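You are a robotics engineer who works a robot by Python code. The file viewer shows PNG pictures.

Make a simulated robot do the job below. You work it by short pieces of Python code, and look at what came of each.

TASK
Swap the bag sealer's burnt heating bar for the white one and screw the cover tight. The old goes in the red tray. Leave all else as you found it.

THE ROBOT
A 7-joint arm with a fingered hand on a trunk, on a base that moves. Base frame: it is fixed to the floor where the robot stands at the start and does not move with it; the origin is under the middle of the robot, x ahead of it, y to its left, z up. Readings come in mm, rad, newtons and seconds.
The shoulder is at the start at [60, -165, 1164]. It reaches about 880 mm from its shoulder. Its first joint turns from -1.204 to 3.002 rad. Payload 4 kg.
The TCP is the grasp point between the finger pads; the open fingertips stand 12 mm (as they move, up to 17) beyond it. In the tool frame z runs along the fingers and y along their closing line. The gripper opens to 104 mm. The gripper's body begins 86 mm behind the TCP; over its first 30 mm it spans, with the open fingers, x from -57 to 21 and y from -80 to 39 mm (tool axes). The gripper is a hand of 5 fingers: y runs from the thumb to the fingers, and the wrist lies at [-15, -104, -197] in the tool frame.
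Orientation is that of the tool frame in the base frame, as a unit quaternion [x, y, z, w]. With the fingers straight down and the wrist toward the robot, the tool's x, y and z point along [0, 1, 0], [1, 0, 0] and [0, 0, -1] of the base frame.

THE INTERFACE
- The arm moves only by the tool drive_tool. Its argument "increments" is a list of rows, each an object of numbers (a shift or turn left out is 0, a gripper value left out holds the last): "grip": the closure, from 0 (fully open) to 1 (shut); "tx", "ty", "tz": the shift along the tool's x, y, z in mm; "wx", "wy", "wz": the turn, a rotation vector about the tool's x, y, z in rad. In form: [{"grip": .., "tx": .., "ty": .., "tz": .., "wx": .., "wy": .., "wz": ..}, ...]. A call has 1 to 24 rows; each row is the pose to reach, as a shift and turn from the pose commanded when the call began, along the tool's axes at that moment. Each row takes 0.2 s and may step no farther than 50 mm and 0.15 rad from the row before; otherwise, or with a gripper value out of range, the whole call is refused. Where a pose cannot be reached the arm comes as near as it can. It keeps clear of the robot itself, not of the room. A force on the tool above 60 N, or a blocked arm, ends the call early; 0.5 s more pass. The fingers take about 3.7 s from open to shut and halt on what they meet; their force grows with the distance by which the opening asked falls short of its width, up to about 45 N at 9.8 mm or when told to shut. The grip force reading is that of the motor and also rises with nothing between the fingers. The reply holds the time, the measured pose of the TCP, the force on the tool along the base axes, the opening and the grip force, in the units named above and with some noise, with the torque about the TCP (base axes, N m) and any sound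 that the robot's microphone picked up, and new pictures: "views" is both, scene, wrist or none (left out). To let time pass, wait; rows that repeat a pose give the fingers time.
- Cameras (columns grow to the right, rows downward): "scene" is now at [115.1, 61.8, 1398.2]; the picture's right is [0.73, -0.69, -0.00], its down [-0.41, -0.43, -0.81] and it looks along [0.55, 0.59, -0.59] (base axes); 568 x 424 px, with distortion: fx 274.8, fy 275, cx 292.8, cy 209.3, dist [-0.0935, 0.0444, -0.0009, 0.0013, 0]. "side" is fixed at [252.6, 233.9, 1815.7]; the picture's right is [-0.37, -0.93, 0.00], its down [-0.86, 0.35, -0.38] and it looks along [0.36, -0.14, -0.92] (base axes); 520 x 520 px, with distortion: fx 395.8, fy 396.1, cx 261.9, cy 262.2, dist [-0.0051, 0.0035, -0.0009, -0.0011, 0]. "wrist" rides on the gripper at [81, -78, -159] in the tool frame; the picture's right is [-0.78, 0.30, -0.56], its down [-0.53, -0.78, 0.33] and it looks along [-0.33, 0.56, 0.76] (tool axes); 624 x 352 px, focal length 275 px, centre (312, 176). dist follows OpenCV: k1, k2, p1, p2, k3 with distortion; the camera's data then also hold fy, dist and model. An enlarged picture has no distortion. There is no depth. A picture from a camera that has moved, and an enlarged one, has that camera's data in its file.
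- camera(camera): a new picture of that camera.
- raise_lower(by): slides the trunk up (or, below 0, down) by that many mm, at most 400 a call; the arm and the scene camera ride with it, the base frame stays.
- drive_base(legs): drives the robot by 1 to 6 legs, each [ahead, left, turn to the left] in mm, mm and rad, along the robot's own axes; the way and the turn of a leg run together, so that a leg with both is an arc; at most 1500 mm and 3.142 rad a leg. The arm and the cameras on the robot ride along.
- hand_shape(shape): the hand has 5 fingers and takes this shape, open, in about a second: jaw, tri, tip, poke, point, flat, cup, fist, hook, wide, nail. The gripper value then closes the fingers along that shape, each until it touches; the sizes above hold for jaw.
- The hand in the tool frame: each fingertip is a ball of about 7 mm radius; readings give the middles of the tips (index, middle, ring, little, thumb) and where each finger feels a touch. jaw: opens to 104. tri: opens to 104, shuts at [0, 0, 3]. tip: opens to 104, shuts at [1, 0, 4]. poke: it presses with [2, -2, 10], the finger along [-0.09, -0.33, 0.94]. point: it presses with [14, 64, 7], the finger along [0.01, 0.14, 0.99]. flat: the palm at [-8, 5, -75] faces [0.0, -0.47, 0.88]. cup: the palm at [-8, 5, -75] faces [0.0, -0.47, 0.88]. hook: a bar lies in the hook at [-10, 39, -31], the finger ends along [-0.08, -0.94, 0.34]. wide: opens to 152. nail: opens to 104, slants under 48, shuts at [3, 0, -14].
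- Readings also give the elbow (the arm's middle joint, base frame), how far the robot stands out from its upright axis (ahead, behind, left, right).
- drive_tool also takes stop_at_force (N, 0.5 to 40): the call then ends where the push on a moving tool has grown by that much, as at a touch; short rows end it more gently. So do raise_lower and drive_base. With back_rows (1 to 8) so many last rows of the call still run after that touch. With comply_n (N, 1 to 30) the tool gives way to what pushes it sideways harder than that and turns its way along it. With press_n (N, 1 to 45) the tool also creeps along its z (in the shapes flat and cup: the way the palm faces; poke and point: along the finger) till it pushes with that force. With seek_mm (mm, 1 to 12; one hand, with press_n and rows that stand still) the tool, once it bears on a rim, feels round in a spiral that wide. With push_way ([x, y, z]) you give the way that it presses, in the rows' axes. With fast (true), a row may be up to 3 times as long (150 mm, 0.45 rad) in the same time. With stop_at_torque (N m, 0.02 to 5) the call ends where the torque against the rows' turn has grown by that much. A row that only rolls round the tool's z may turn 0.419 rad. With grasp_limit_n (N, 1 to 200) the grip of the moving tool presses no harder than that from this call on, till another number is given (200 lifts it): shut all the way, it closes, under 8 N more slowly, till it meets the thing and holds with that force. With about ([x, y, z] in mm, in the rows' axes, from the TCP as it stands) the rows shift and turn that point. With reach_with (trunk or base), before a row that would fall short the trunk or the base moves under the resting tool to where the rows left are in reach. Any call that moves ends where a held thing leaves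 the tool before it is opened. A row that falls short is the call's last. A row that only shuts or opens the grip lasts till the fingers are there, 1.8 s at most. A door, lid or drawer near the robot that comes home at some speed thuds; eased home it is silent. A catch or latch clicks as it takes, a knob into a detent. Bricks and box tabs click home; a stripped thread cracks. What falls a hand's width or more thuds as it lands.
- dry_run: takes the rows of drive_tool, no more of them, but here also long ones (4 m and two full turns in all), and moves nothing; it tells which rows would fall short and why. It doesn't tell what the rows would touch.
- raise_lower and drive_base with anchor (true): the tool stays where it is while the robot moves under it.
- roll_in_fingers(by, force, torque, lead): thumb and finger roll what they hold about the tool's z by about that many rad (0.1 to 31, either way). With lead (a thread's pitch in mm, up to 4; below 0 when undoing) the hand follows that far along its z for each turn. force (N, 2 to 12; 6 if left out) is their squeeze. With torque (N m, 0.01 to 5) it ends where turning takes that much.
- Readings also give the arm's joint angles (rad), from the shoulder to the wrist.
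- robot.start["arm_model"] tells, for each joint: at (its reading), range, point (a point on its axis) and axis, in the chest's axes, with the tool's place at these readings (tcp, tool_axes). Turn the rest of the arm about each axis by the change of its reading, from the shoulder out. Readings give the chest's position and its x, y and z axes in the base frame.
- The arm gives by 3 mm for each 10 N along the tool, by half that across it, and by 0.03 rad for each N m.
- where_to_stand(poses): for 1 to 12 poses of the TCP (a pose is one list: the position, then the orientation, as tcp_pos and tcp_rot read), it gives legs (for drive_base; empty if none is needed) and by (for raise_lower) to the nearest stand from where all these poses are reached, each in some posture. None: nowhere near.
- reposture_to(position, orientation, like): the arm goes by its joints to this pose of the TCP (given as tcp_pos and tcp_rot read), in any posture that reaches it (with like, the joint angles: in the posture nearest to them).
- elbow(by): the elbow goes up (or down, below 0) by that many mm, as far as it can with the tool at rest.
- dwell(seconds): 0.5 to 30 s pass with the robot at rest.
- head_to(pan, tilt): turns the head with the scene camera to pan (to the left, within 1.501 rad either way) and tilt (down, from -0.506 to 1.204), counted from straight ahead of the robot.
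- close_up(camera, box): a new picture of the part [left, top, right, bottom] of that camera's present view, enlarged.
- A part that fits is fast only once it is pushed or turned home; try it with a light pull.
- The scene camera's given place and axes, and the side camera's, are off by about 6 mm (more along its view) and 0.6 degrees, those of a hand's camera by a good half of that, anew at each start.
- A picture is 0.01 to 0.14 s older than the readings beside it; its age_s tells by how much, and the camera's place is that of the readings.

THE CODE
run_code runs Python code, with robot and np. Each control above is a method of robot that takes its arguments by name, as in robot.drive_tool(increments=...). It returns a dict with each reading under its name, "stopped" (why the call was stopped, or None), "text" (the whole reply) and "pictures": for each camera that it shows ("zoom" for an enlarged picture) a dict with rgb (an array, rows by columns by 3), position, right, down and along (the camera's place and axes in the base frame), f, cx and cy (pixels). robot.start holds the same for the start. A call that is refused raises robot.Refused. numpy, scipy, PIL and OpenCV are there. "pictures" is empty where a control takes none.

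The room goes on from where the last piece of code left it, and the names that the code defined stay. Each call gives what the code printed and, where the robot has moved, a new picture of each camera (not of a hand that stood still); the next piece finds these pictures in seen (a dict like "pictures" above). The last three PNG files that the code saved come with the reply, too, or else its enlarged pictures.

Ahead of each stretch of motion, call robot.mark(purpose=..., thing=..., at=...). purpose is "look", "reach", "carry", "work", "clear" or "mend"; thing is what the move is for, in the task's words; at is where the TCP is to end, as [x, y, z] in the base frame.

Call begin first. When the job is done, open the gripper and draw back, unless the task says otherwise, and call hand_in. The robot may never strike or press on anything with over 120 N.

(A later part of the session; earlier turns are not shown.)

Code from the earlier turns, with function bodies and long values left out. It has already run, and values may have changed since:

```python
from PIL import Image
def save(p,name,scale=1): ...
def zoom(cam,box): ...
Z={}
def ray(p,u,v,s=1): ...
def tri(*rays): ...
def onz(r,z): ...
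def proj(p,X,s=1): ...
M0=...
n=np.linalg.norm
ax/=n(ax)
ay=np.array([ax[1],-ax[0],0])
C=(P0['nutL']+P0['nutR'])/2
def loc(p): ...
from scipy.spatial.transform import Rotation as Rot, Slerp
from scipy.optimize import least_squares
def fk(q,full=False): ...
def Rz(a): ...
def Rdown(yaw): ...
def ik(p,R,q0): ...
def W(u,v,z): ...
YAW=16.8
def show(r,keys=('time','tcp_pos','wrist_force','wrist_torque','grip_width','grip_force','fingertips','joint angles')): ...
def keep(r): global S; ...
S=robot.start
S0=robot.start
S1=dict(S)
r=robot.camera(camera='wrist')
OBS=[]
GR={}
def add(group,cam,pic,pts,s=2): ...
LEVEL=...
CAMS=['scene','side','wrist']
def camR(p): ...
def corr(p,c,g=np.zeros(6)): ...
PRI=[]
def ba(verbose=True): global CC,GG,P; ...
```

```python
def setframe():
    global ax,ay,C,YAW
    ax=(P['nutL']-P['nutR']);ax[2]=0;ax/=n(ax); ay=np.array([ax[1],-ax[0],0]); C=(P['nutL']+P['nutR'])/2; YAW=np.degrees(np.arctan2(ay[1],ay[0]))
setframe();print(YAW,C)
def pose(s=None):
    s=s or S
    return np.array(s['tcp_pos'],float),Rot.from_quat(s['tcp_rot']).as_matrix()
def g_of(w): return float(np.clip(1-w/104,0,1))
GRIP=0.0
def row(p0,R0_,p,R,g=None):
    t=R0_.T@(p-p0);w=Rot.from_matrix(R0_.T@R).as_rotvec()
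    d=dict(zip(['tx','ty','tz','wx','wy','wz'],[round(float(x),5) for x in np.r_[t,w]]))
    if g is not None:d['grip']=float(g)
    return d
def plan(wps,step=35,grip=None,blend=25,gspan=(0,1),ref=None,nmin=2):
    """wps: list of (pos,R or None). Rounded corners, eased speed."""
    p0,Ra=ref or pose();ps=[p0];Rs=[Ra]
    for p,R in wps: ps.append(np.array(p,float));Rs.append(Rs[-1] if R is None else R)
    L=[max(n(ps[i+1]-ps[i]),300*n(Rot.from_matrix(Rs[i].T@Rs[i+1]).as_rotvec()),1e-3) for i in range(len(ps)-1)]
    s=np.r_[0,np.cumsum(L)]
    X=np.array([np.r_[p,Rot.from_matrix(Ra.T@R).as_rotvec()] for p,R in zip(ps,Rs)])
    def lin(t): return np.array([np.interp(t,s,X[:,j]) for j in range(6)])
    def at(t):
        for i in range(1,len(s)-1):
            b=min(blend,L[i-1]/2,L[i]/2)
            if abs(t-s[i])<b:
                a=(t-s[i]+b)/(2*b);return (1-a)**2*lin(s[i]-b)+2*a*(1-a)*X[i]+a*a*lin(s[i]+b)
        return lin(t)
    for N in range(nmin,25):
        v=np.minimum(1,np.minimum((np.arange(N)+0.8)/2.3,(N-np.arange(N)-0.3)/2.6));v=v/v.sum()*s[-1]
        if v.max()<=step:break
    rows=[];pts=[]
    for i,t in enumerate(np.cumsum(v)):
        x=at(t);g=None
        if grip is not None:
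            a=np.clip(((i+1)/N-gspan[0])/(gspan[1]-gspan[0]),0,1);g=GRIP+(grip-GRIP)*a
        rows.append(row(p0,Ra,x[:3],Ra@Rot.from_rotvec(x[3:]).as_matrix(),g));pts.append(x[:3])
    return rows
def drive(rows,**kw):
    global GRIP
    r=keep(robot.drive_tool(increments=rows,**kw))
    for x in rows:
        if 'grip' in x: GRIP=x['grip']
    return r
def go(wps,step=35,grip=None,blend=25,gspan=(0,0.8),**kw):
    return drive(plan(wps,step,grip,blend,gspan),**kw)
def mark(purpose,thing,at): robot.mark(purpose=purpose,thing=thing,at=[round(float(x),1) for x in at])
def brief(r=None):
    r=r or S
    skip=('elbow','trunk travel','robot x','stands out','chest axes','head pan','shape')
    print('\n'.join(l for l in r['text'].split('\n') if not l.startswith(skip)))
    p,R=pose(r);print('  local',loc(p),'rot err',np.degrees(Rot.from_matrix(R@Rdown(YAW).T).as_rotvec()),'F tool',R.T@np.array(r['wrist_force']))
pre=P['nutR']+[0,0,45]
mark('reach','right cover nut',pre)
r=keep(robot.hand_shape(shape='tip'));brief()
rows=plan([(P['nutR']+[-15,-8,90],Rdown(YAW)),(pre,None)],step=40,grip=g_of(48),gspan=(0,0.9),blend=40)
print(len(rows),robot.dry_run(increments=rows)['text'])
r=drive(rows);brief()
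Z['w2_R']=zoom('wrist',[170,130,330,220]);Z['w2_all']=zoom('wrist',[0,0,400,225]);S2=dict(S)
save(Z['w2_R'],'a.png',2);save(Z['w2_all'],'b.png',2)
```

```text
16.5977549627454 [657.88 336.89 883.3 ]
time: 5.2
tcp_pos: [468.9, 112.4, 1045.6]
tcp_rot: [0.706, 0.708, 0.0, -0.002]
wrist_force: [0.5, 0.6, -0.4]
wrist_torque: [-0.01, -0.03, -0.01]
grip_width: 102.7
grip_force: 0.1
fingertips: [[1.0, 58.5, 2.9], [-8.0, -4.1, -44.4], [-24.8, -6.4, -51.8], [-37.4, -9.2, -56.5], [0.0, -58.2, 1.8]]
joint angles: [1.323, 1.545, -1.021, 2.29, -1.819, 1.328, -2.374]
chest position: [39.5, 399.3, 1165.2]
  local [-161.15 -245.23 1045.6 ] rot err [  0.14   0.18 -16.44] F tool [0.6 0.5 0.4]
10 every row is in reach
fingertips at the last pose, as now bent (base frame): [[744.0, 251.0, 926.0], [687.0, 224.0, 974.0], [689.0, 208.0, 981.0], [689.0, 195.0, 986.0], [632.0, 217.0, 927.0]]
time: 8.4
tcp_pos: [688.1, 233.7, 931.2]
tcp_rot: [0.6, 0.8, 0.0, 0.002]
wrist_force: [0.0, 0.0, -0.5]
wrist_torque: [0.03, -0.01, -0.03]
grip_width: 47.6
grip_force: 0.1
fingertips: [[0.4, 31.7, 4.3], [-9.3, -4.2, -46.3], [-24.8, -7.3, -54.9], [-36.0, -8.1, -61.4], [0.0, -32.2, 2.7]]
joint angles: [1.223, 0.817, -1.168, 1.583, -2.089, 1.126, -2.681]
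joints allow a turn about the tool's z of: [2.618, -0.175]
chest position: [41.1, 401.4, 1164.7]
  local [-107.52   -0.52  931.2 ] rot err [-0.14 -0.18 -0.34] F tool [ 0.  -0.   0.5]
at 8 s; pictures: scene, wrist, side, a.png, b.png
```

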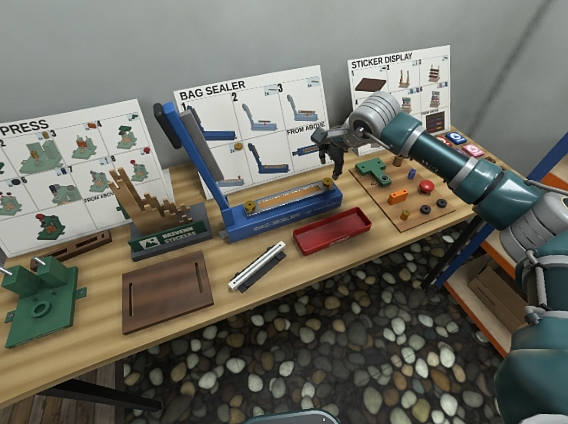

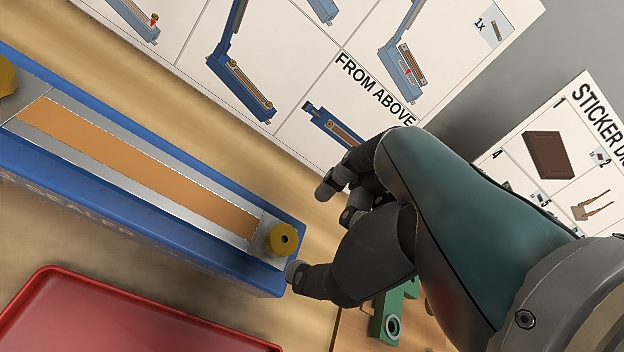

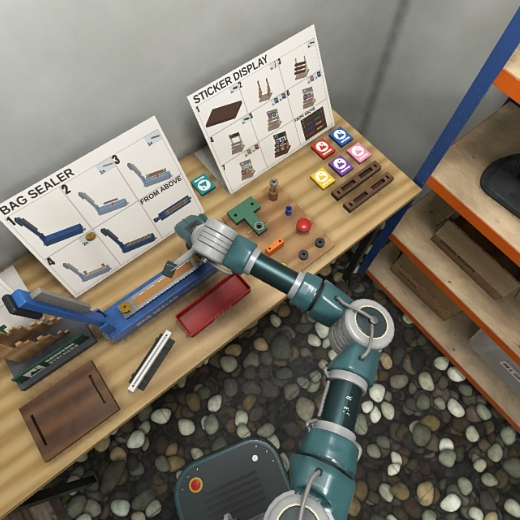

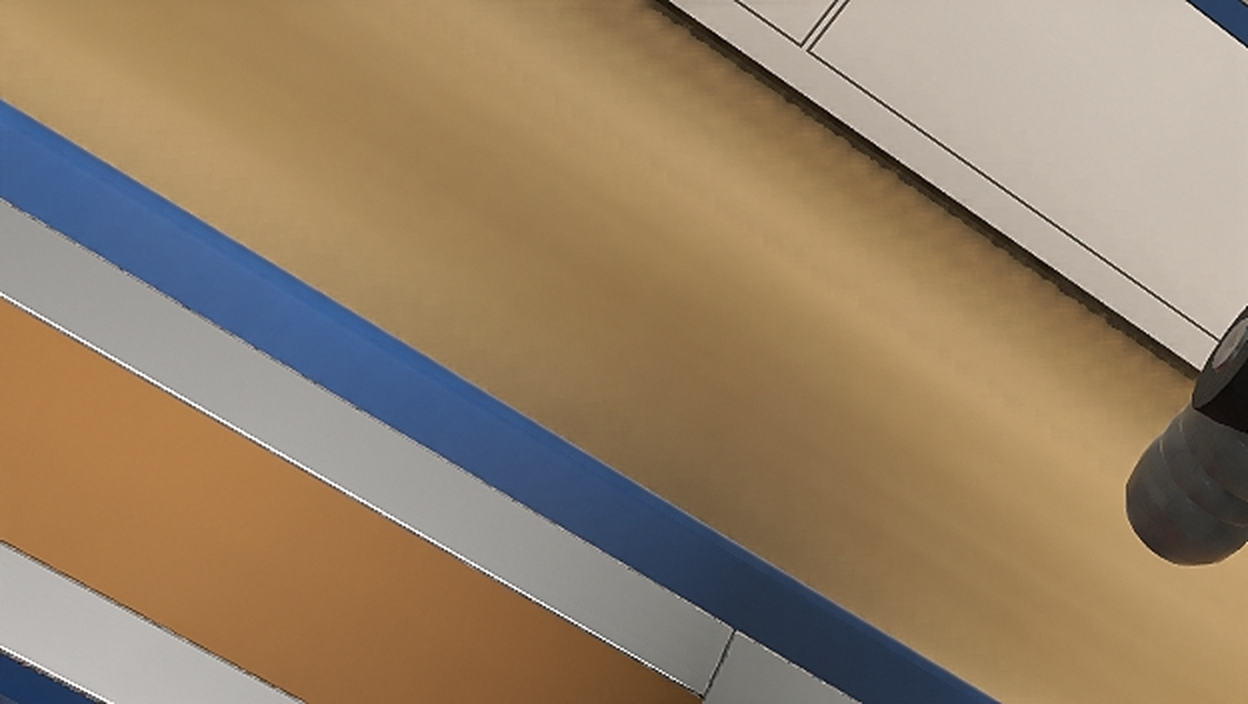

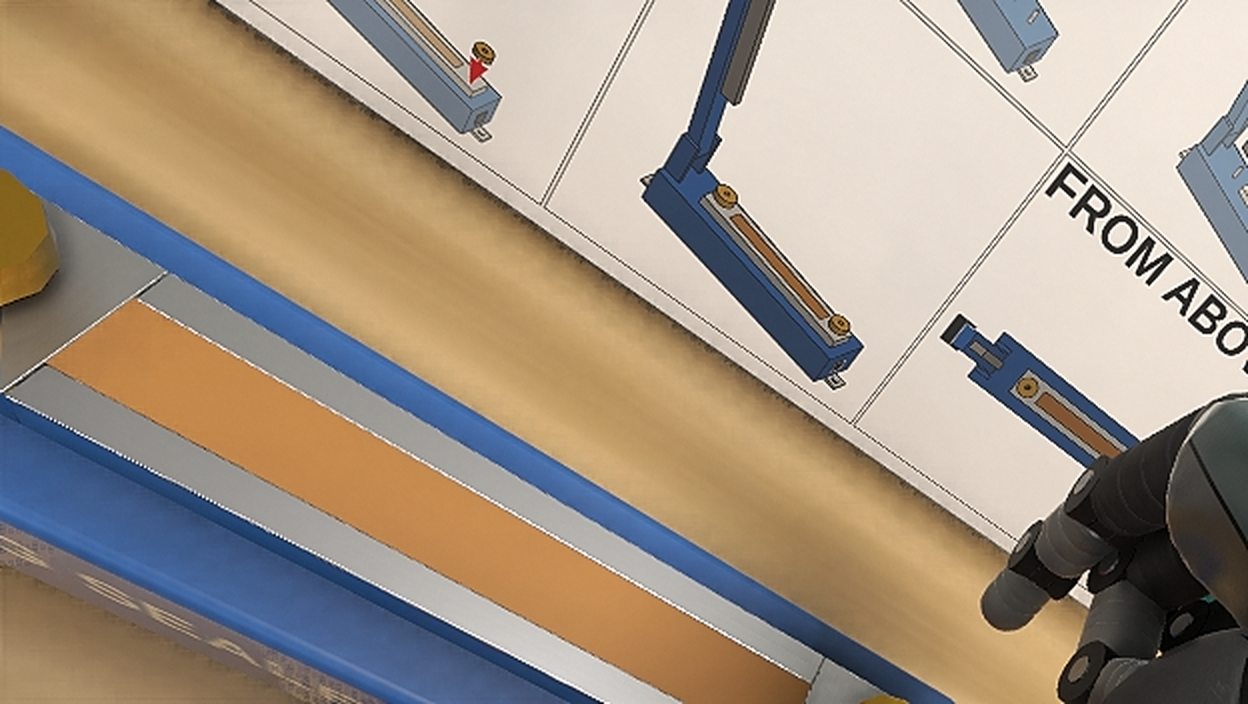

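```python
from PIL import ImageDraw
Z['w2_R']=zoom('wrist',[200,170,430,300])
Z['s2_R']=zoom('scene',[282,135,376,205])
Z['w2_t']=zoom('wrist',[230,205,390,295])
def tips(s=None):
    s=s or S;p,R=pose(s);return [p+R@np.array(t) for t in s['fingertips']]
def over(pic,cam,name,pts=(),balls=(),s=2,g=np.zeros(6),lines=()):
    q=corr(pic,CC[cam],g);im=Image.fromarray(pic['rgb'].astype(np.uint8));im=im.resize((im.width*s,im.height*s),Image.LANCZOS);d=ImageDraw.Draw(im)
    for X in pts:
        u,v=proj(q,X,s);d.line([u-5,v,u+5,v],fill=(255,0,255));d.line([u,v-5,u,v+5],fill=(255,0,255))
    for X in balls:
        w=X-q['position'];w/=n(w);a=np.cross(w,[0,1,0.1]);a/=n(a);b=np.cross(w,a)
        d.line([tuple(proj(q,X+7.3*(a*np.cos(t)+b*np.sin(t)),s)) for t in np.linspace(0,2*np.pi,40)],fill=(0,255,0))
    for L in lines: d.line([tuple(proj(q,X,s)) for X in L],fill=(0,255,255))
    im.save(name)
T=tips()
over(Z['w2_R'],'wrist','a.png',P.values(),[T[0],T[4]]);over(Z['s2_R'],'scene','b.png',P.values(),[T[0],T[4]]);save(Z['w2_t'],'c.png',2)
for k in ['w2_R','w2_all','w2_t','s2_R']: print(Z[k]['position'],Z[k]['along'].tolist())
p,R=pose();print(R.T@(Z['w2_R']['position']-p)); p,R=pose(S1);print(R.T@(Z['w1_R']['position']-p))
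```

```text
[ 589.   291.2 1086.8] [0.6296, -0.1676, -0.7587]
[ 589.   291.2 1086.8] [0.6296, -0.1676, -0.7587]
[ 589.   291.2 1086.8] [0.6296, -0.1676, -0.7587]
[ 173.3  390.8 1378.6] [0.6522, -0.0759, -0.7542]
[  82.45  -78.66 -156.05]
[  81.97  -79.62 -158.24]
at 8 s; pictures: a.png, b.png, c.png
```

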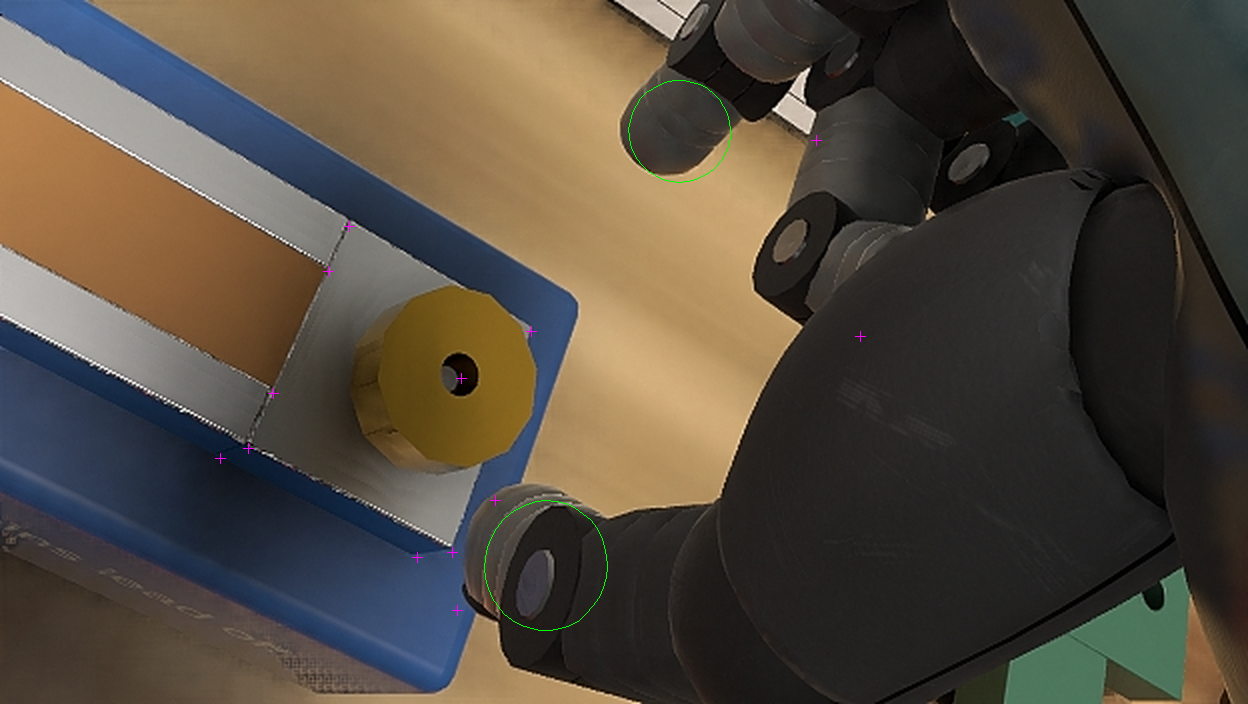

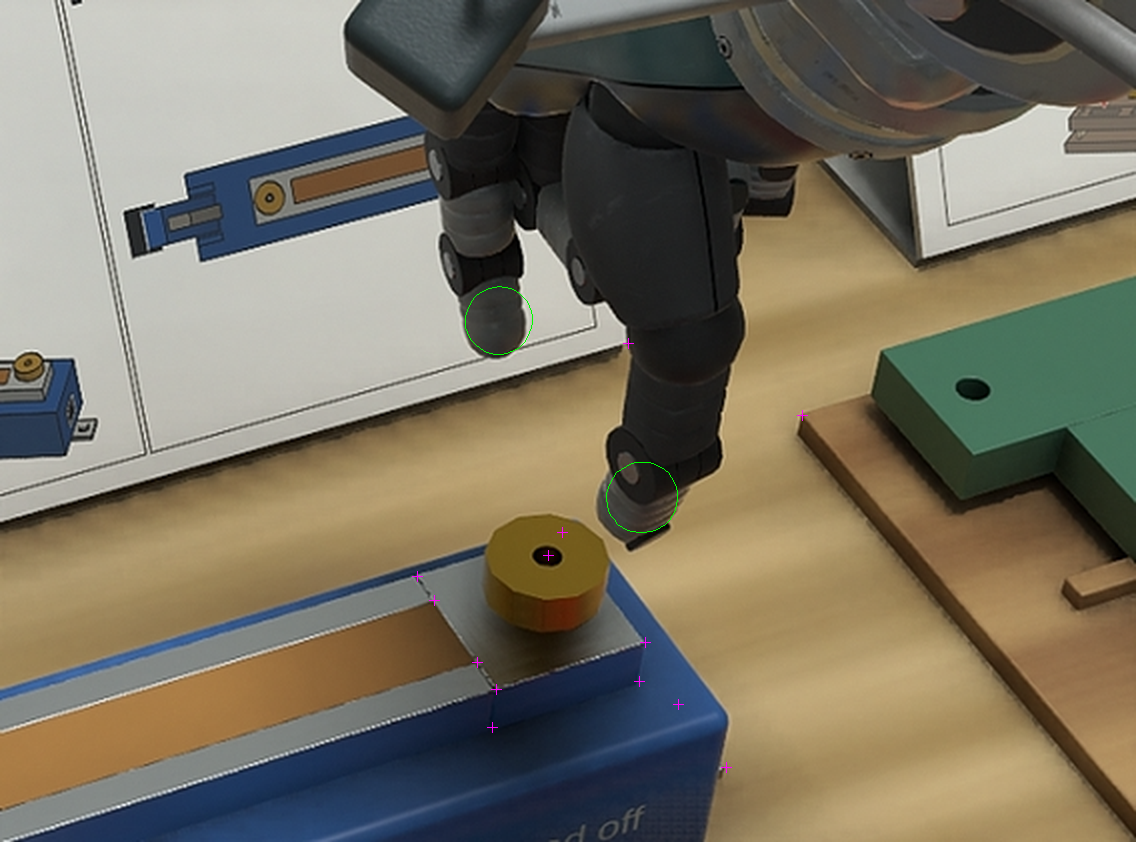

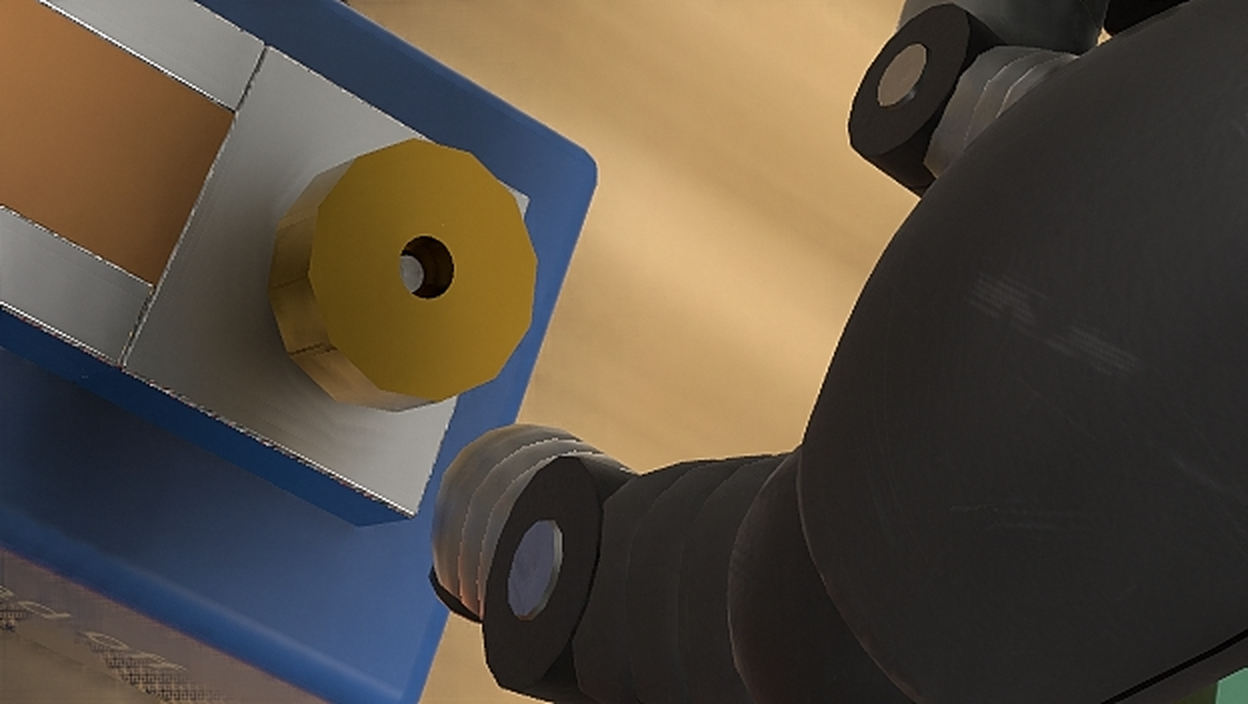

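```python
add('w2','wrist','w2_t',{'nutR':(427,267),'seamRB':(266,44),'orRB':(235,112),'orRF':(153,286),'seamRF':(121,367),'covFR':(415,517),'covBR':(529,198),'covFRb':(364,526),'seamRFb':(79,380)})
add('w2','wrist','w2_all',{'seamLB':(169,272),'orLB':(137,297),'orLF':(46,364),'seamLF':(3,395)})
add('s2','scene','s2_R',{'nutR':(547,556),'covFR':(643,642),'seamRF':(494,688),'seamRB':(416,577),'cardBR':(628,342),'boardBL':(802,415),'idx2':(495,328),'thb2':(636,506)})
add('w2','wrist','w2_R',{'idx2':(667,127),'thb2':(532,553)})
ba(False);setframe();print(YAW,C,P['nutR'],P['nutL'],P['covFR'],P['holeL'],P['standFR'])
Ts=[]
for s_,pic in [(S0,S0['pictures']['wrist']),(S0,Z['wr0']),(S1,Z['w1_R']),(S2,Z['w2_R'])]:
    p,R=pose(s_);Ts.append((R.T@(pic['position']-p),R.T@camR(pic)));print(Ts[-1][0],Rot.from_matrix(Ts[-1][1]).as_rotvec()*1000)
TC=(Ts[1][0]+Ts[2][0])/2;RC=Rot.from_matrix([Ts[1][1],Ts[2][1]]).mean().as_matrix();print(RC.T.round(3).tolist())
def hand(pic=None):
    pic=pic or robot.camera(camera='wrist')['pictures']['wrist']
    R=camR(pic)@RC.T;return pic['position']-R@TC,R
p,R=hand();print(p,np.degrees(Rot.from_matrix(R@Rdown(16.6).T).as_rotvec()),pre)
print(R.T@(P['idx2']-p),R.T@(P['thb2']-p),R.T@(P['nutR']-p))
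q=corr(Z['w2_t'],CC['wrist'],GG['w2'])
for uv in [(415,139),(470,152),(515,198),(538,262),(531,330),(494,382),(436,403),(375,388),(329,340),(308,274),(318,207),(359,157)]:
    d=onz(ray(q,*uv,2),P['nutR'][2])-P['nutR'];print(n(d).round(2),np.degrees(np.arctan2(d[1],d[0])).round(1))
print(n(onz(ray(q,427,236,2),P['nutR'][2])-onz(ray(q,427,298,2),P['nutR'][2])))
```

```text
rms 0.6191239287691678 sd nutR [1.63 1.33 2.87] sd wrist [2.   1.35 2.18 2.63 2.09 2.46]
scene [ 0.63 -1.28 -9.7  -3.94  3.91 -6.89]
side [-0.01  2.14 -0.86  2.8   1.86  0.01]
wrist [-3.07 -1.71 -3.12  3.59 -1.79  1.46]
s0 [-0.03  0.12 -0.1   0.5  -0.2  -0.27]
si [-0.  0. -0.  0.  0.  0.]
s1 [-0.09 -0.09  0.08 -0.28  0.34  0.31]
w1 [-0.18 -0.11 -0.06  0.05  0.28  0.69]
w2 [ 0.07  0.05  0.01  0.41 -0.54 -0.48]
s2 [ 0.13 -0.05 -0.02 -0.39  0.04 -0.33]
16.525235107089046 [658.58 337.6  882.25] [689.39 233.75 882.26] [627.77 441.45 882.24] [675.03 212.86 866.78] [452.19 485.58 822.51] [522.55 362.74 799.43]
[  82.45  -80.2  -157.67] [-676.17  669.18 2506.67]
[  82.45  -80.2  -157.67] [-676.17  669.18 2506.67]
[  81.97  -79.62 -158.24] [-677.17  672.97 2508.52]
[  82.45  -78.66 -156.05] [-674.72  671.33 2506.37]
[[-0.776, 0.294, -0.558], [-0.534, -0.778, 0.332], [-0.336, 0.555, 0.761]]
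[689.26 234.56 929.21] [-0.1  -0.16 -0.24] [688.72 233.44 928.3 ]
[ 0.31 31.67  5.69] [ -0.19 -32.04   4.75] [-0.7  -0.21 46.95]
13.82 45.8
14.04 16.8
13.92 -13.8
14.12 -44.7
14.33 -75.4
14.35 -105.4
14.2 -135.8
14.23 -165.6
14.1 165.4
14.09 136.4
14.07 107.2
13.86 76.3
6.597606969178545
at 8 s; pictures: none, as the robot has not moved
```

```python
import time
def go(wps,step=35,grip=None,blend=25,gspan=(0,0.8),nmin=2,**kw):
    return drive(plan(wps,step,grip,blend,gspan,ref=hand(),nmin=nmin),**kw)
def where(yaw=None):
    p,R=hand();print('hand',p,'loc',loc(p),'rot',np.degrees(Rot.from_matrix(R@Rdown(YAW if yaw is None else yaw).T).as_rotvec()));return p,R
def zoom_at(cam,X,w):
    pic=robot.camera(camera=cam)['pictures'][cam];q=corr(pic,CC[cam]);H,Wd=pic['rgb'].shape[:2]
    d=np.array(X)-q['position'];xy=np.array([d@q['right'],d@q['down']])/(d@q['along'])
    if 'dist' in pic: r2=xy@xy;xy=xy*(1+pic['dist'][0]*r2+pic['dist'][1]*r2*r2)
    u,v=xy*pic['f']+[pic['cx'],pic['cy']];h=w*H/Wd
    l=np.clip(u-w/2,0,Wd-w);t=np.clip(v-h/2,0,H-h)
    return zoom(cam,[l,t,l+w,t+h])
gR=np.array([*P['nutR'][:2],881.0])+Rdown(1.3)@np.array([-0.1,0.2,0])
mark('reach','right cover nut',gR)
r=go([(gR,Rdown(1.3))],step=22,grip=g_of(38));brief()
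Z['s3']=zoom_at('scene',gR,94);Z['w3']=zoom_at('wrist',gR,180);p,R=where(1.3);print(gR,R.T@(P['nutR']-p))
over(Z['w3'],'wrist','a.png',P.values());over(Z['s3'],'scene','b.png',P.values())
```

```text
time: 10.0
tcp_pos: [690.2, 233.0, 881.5]
tcp_rot: [0.697, 0.717, -0.002, -0.001]
wrist_force: [0.0, -0.5, 0.2]
wrist_torque: [0.01, -0.02, -0.01]
grip_width: 32.9
grip_force: 0.0
fingertips: [[-0.3, 26.5, 3.9], [-9.3, -4.2, -46.3], [-24.8, -7.3, -54.9], [-36.7, -8.1, -62.1], [-0.6, -26.5, 2.6]]
joint angles: [1.152, 0.773, -1.206, 1.583, -2.314, 1.162, -2.344]
joints allow a turn about the tool's z of: [2.269, -0.349]
chest position: [41.2, 401.7, 1164.7]
  local [-109.28    0.56  881.5 ] rot err [ -0.12   0.23 -14.9 ] F tool [-0.5  -0.01 -0.2 ]
hand [690.82 232.36 881.3 ] loc [-110.06    0.98  881.3 ] rot [-0.01  0.32  0.47]
[689.59 233.65 881.  ] [ 1.43 -1.39 -0.96]
at 10 s; pictures: scene, wrist, side, a.png, b.png
```

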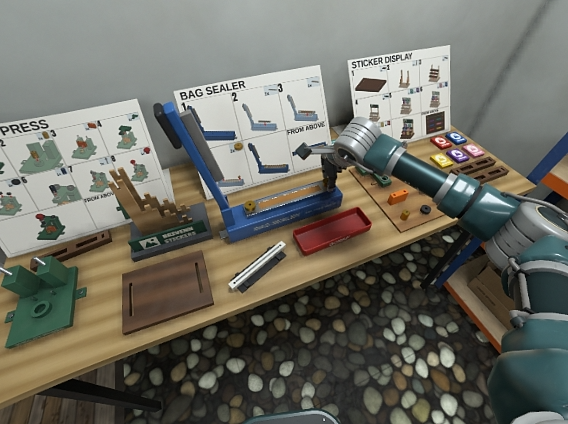

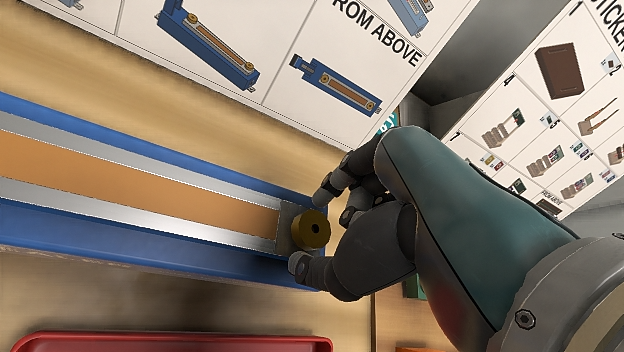

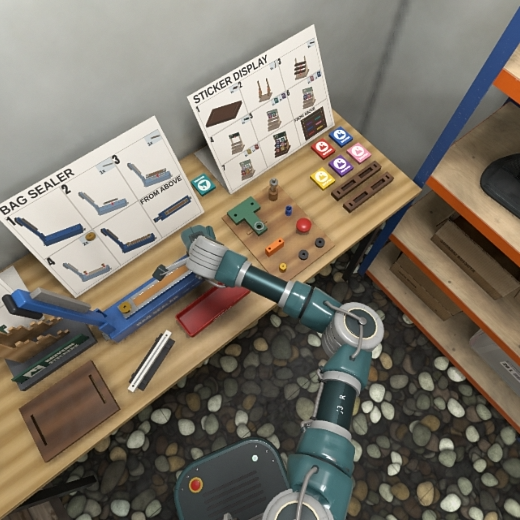

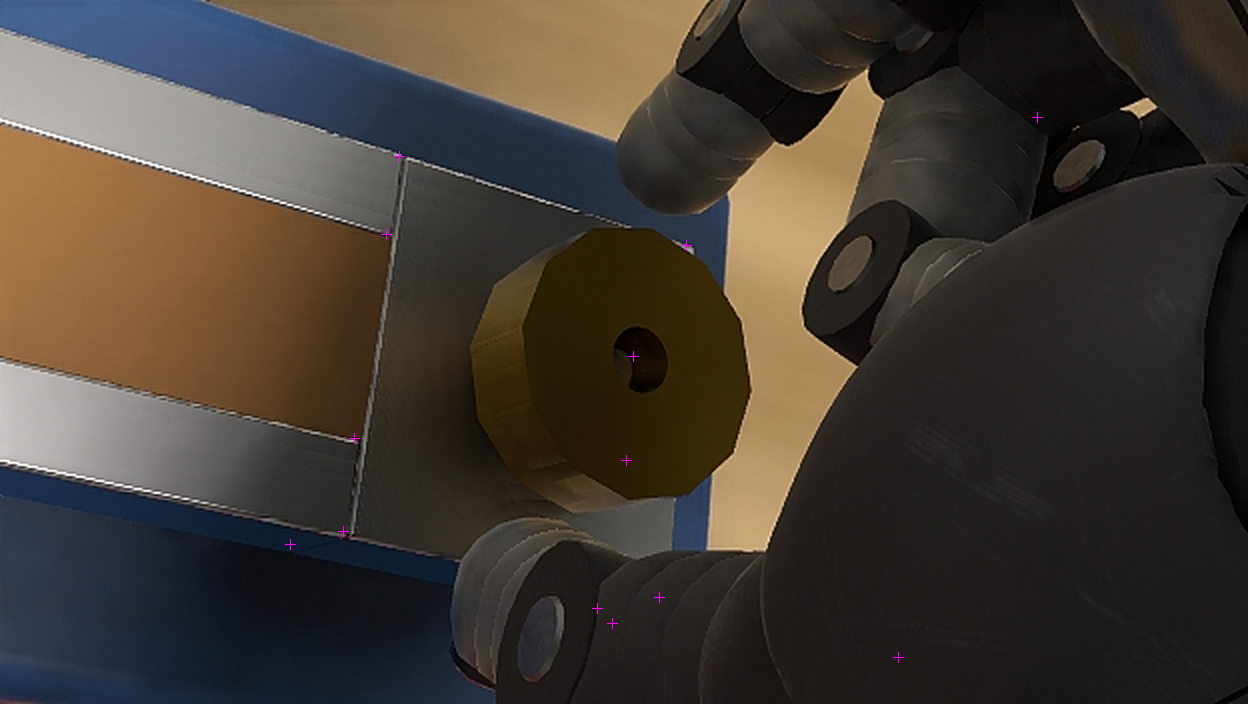

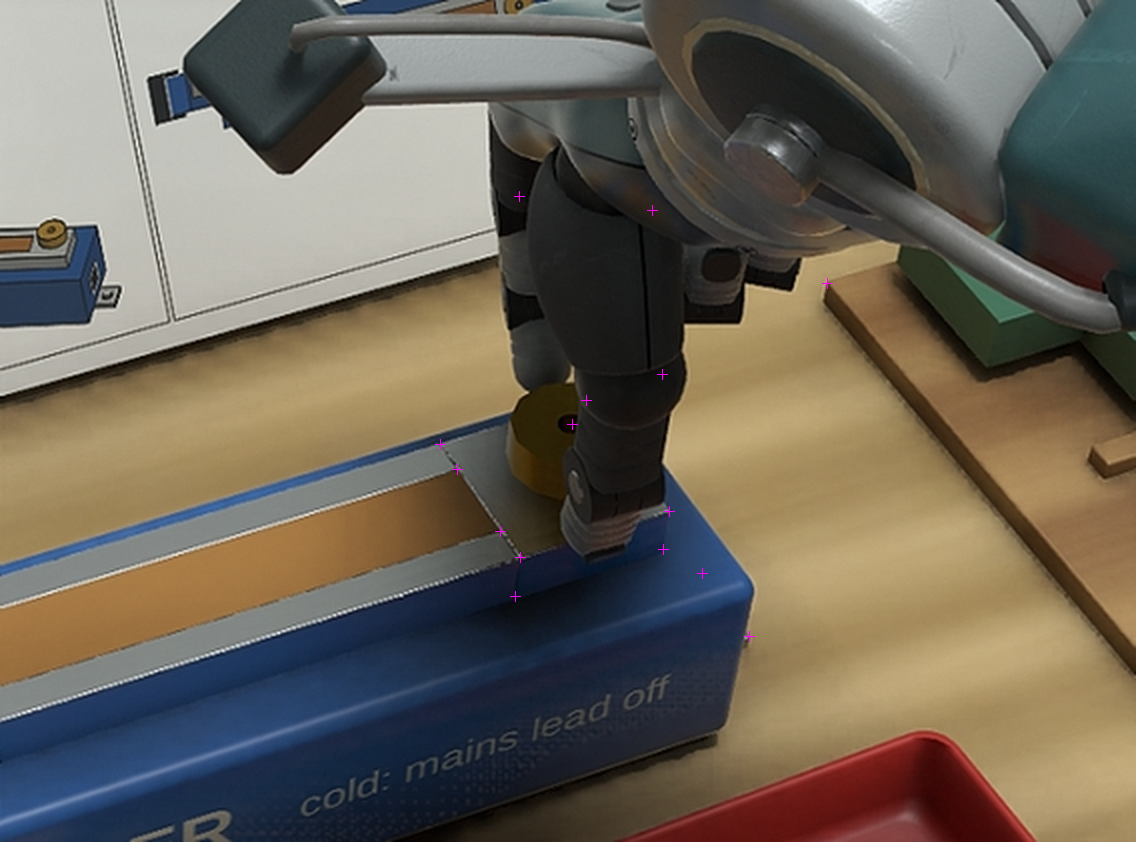

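```python
add('w3','wrist','w3',{'nutR':(640,359),'seamRB':(405,157),'orRB':(392,236),'orRF':(360,442),'seamRF':(349,536),'covBR':(693,248),'idx3':(678,154)})
add('s3','scene','s3',{'nutR':(572,424),'covFR':(668,511),'seamRF':(519,557),'seamRB':(440,445),'boardBL':(826,283),'idx3':(542,363)})
ba(False);setframe();print(YAW,C,P['nutR'],P['nutL'],P['covFR'],P['holeL'],P['standFR'])
p,R=hand(Z['w3']);print(R.T@(P['nutR']-p),R.T@(P['idx3']-p))
p,R=where(1.3)
def wq(pic=None):
    "wrist camera in tool frame"
    q=dict(pic);q.update(position=TC,right=RC[:,0],down=RC[:,1],along=RC[:,2]);return corr(q,CC['wrist'])
print(onz(ray(wq(Z['w3']),640,359,2),(R.T@(P['nutR']-p))[2]))
```

```text
rms 0.5997895555938865 sd nutR [1.38 1.24 2.82] sd wrist [1.99 1.29 2.12 2.5  1.98 2.3 ]
scene [ 0.85 -1.26 -9.19 -3.72  3.87 -6.86]
side [0.   2.41 0.1  2.91 1.71 0.1 ]
wrist [-3.24 -1.64 -3.21  3.73 -1.85  1.67]
s0 [-0.04  0.12 -0.03  0.5  -0.26 -0.3 ]
si [0. 0. 0. 0. 0. 0.]
s1 [-0.07 -0.1   0.05 -0.25  0.25  0.38]
w1 [-0.15 -0.15 -0.03  0.17  0.49  0.75]
w2 [ 0.24  0.11 -0.27  0.32 -0.33 -0.57]
s2 [ 0.16 -0.06 -0.01 -0.36 -0.04 -0.36]
w3 [-0.21 -0.02  0.25 -0.01 -0.41  0.06]
s3 [-0.02  0.02 -0.05 -0.04  0.23  0.  ]
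16.519932669649435 [658.18 337.49 882.84] [688.94 233.8  882.85] [627.43 441.17 882.83] [674.59 212.96 867.41] [452.14 485.23 823.2 ] [522.39 362.6  800.14]
[ 1.49 -1.85 -1.54] [ 1.65 25.17  4.47]
hand [690.82 232.36 881.3 ] loc [-110.06    1.4   881.3 ] rot [-0.01  0.32  0.47]
[ 1.16 -1.74 -1.54]
at 10 s; pictures: none, as the robot has not moved
```

```python
mark('work','right cover nut',[*P['nutR'][:2],882])
r=drive([{'tx':0.9,'ty':-1.6}]);where(1.3)
r=keep(robot.roll_in_fingers(by=-3.14,force=8,lead=-1.25));brief()
Z['s4']=zoom_at('scene',gR,94);Z['w4']=zoom_at('wrist',gR,180);p,R=where(1.3);print(R.T@(P['nutR']-p))
over(Z['w4'],'wrist','a.png',P.values());over(Z['s4'],'scene','b.png',P.values())
```

```text
hand [689.19 234.62 880.91] loc [-107.43    0.47  880.91] rot [-0.08  0.24  0.51]
time: 38.8
tcp_pos: [688.6, 232.1, 881.1]
tcp_rot: [0.7, 0.715, -0.003, -0.001]
wrist_force: [0.6, -0.1, 0.1]
mean force: [-0.35, -0.23, -0.39]
wrist_torque: [0.01, 0.02, 0.02]
grip_width: 29.7
grip_force: 0.0
fingertips: [[-0.5, 22.4, 4.4], [-7.7, -3.9, -52.2], [-24.6, -7.5, -59.2], [-35.7, -8.6, -65.5], [0.1, -22.7, 3.4]]
joint angles: [1.23, 0.794, -1.325, 1.587, -2.278, 1.117, -2.292]
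chest position: [41.1, 401.6, 1164.7]
fingers rolled: -3.142
strokes: 3
  local [-109.68   -0.81  881.1 ] rot err [ -0.21   0.3  -15.31] F tool [-0.11  0.6  -0.1 ]
hand [689.71 231.62 880.47] loc [-110.46    0.12  880.47] rot [-0.02  0.35  0.1 ]
[ 2.2  -0.74 -2.38]
at 39 s; pictures: scene, wrist, side, a.png, b.png
```

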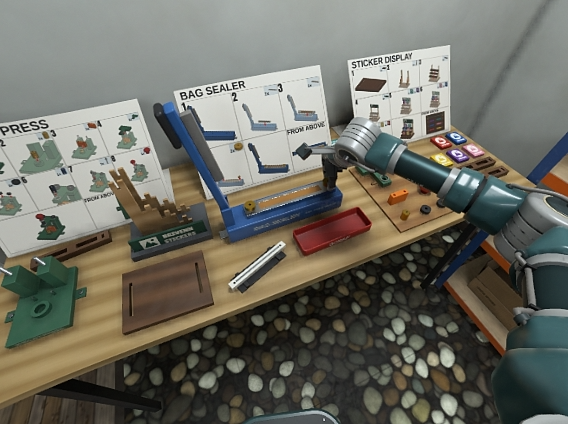

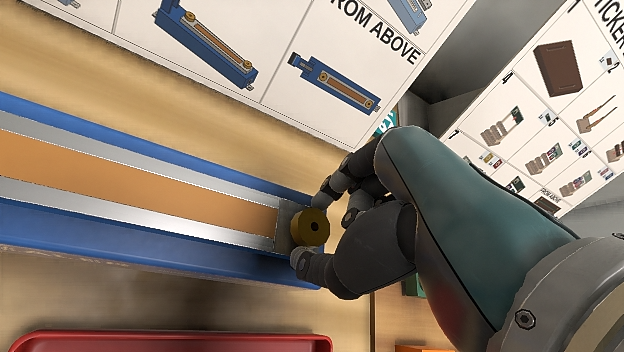

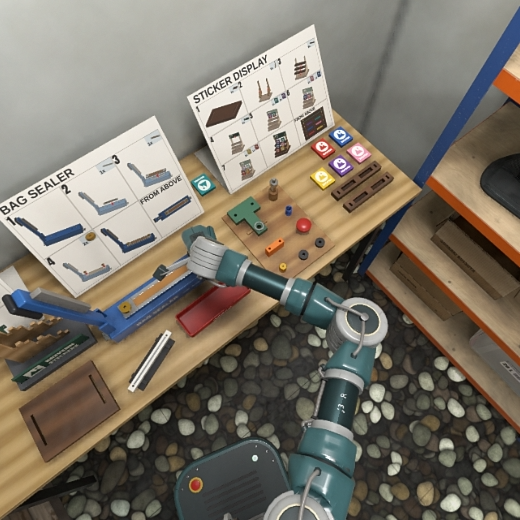

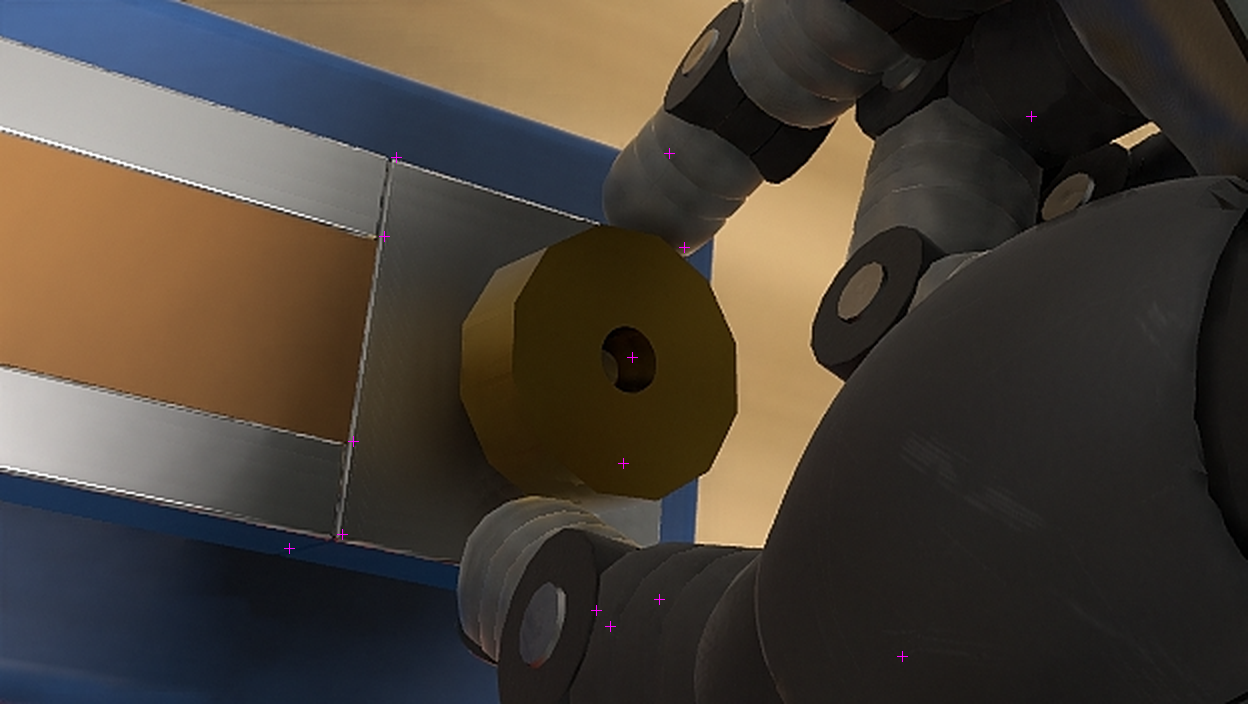

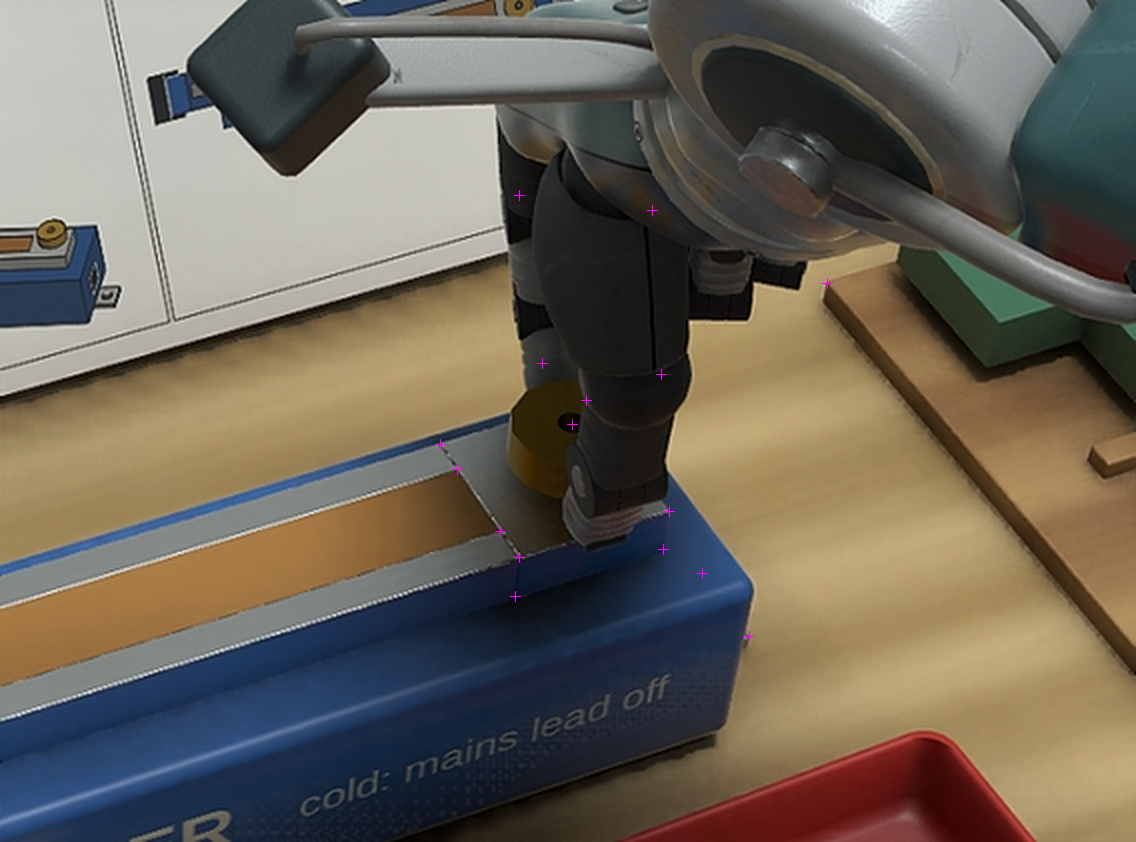

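```python
t0=time.time()
r=drive([{'tx':1.6,'ty':-0.5,'tz':-1.2}]);where(1.3)
r=keep(robot.roll_in_fingers(by=-12.57,force=7,lead=-1.0));brief();print(time.time()-t0)
Z['s5']=zoom_at('scene',gR,94);Z['w5']=zoom_at('wrist',gR,180);p,R=where(1.3);print(R.T@(P['nutR']-p))
KP=[P[k] for k in P if not k.startswith(('idx','thb'))]
over(Z['w5'],'wrist','a.png',KP);over(Z['s5'],'scene','b.png',KP)
```

```text
hand [688.78 232.56 881.33] loc [-109.29   -0.5   881.33] rot [-0.1   0.32  0.07]
time: 104.6
tcp_pos: [689.7, 233.3, 884.2]
tcp_rot: [0.698, 0.716, -0.007, -0.001]
wrist_force: [-0.3, 0.1, -0.2]
mean force: [-0.02, -0.15, -0.16]
wrist_torque: [-0.02, 0.04, -0.02]
grip_width: 29.4
grip_force: 0.0
fingertips: [[0.6, 23.2, 5.0], [-9.1, -3.4, -48.6], [-24.8, -8.5, -58.0], [-36.2, -8.7, -62.8], [-0.4, -24.4, 2.4]]
joint angles: [1.342, 0.799, -1.477, 1.583, -2.224, 1.07, -2.244]
chest position: [41.2, 401.5, 1164.7]
fingers rolled: -7.33
strokes: 7
  local [-108.85    0.59  884.2 ] rot err [ -0.58   0.57 -15.06] F tool [ 0.11 -0.3   0.2 ]
62.205745697021484
hand [690.39 232.35 884.49] loc [-109.95    0.98  884.49] rot [-0.41  0.52  0.19]
[ 1.5  -1.4   1.65]
at 105 s; pictures: scene, wrist, side, a.png, b.png
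```

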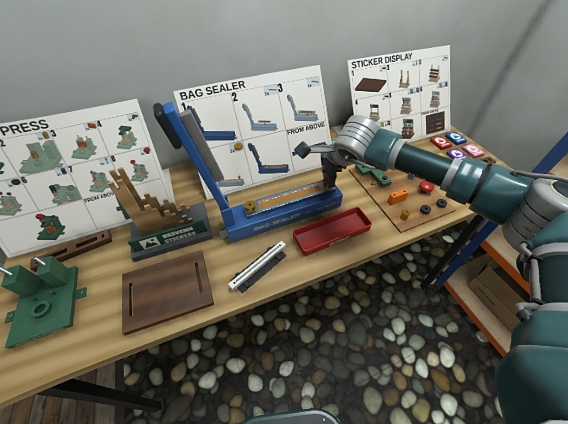

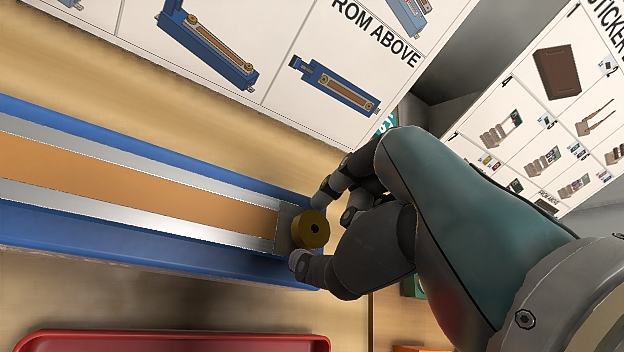

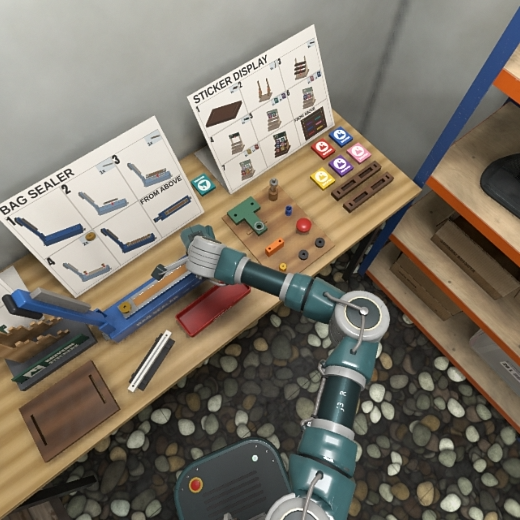

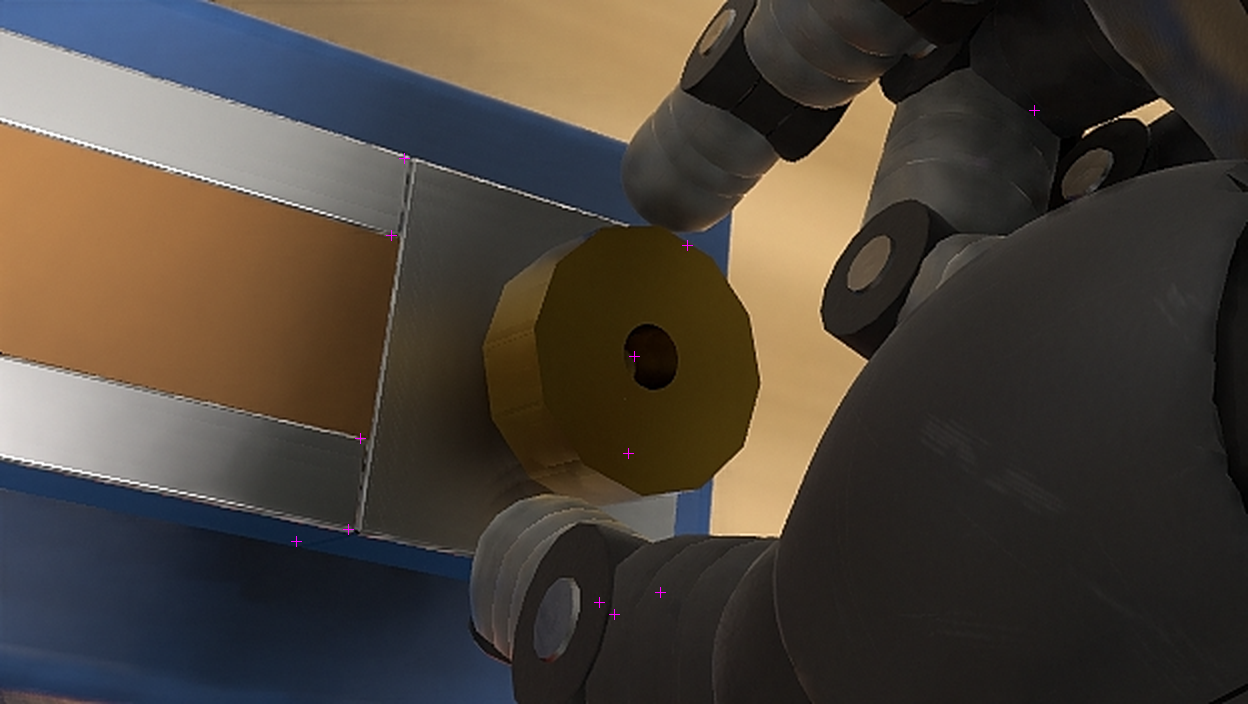

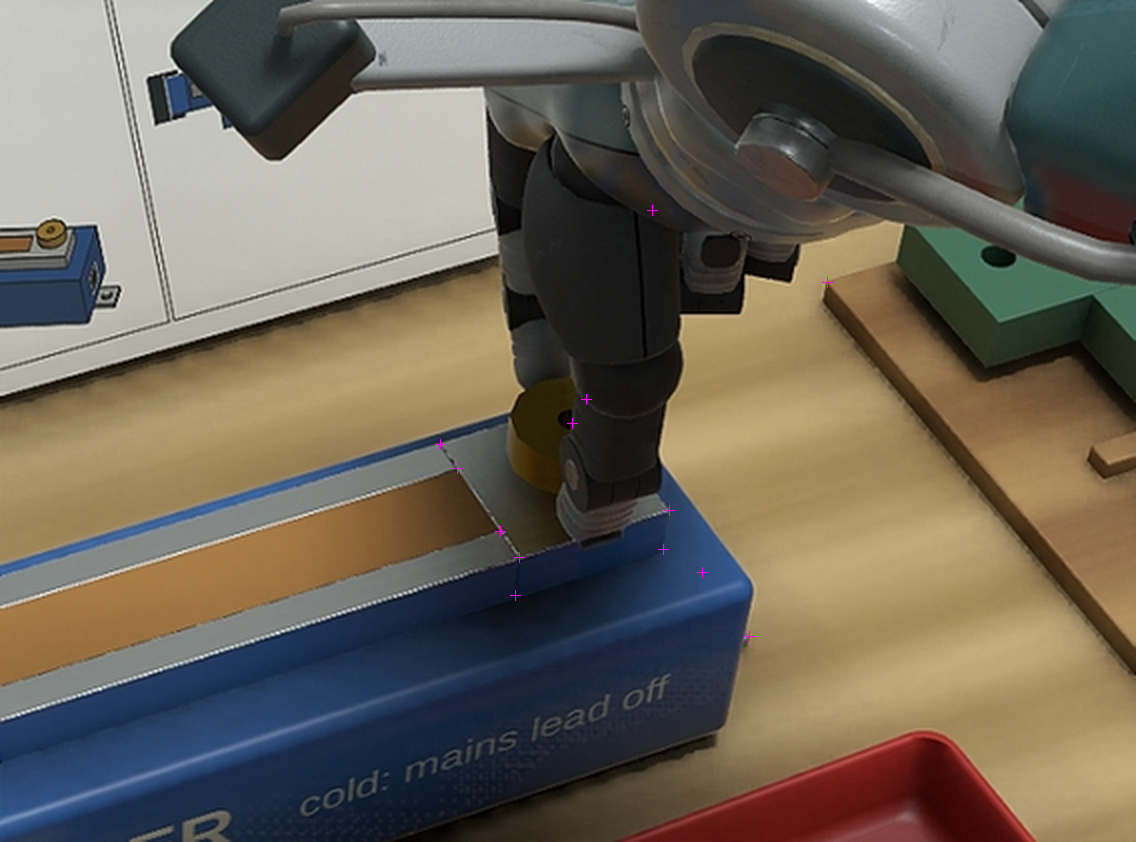

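```python
print(S['stopped'])
tot=10.47
def look(tag,X,yaw=None,ws=180,ss=94):
    Z['s'+tag]=zoom_at('scene',X,ss);Z['w'+tag]=zoom_at('wrist',X,ws);p,R=where(yaw)
    over(Z['w'+tag],'wrist','a.png',KP);over(Z['s'+tag],'scene','b.png',KP);return p,R
r=keep(robot.roll_in_fingers(by=-12.57,force=7,lead=-1.0));brief();print(r['stopped']);tot-=r['fingers rolled'];print(tot)
p,R=look('6',gR,1.3);print(R.T@(P['nutR']-p))
```

```text
None
time: 176.5
tcp_pos: [687.7, 232.6, 886.1]
tcp_rot: [0.696, 0.718, -0.01, 0.003]
wrist_force: [-0.5, -0.1, -0.5]
mean force: [-0.25, 0.41, -0.54]
wrist_torque: [0.01, 0.02, -0.03]
grip_width: 29.5
grip_force: 0.1
fingertips: [[-0.4, 22.8, 3.8], [-8.7, -2.4, -50.9], [-24.9, -6.4, -59.6], [-36.9, -7.1, -62.9], [0.3, -23.1, 2.4]]
joint angles: [1.391, 0.803, -1.543, 1.588, -2.204, 1.051, -2.227]
chest position: [41.2, 401.5, 1164.7]
fingers rolled: -7.33
strokes: 8
  local [-108.95   -1.53  886.1 ] rot err [ -1.13   0.41 -14.74] F tool [-0.08 -0.5   0.51]
None
17.8
hand [690.29 231.33 885.33] loc [-110.9     0.6   885.33] rot [-1.    0.59  0.54]
[ 2.55 -1.25  2.45]
at 177 s; pictures: scene, wrist, side, a.png, b.png
```

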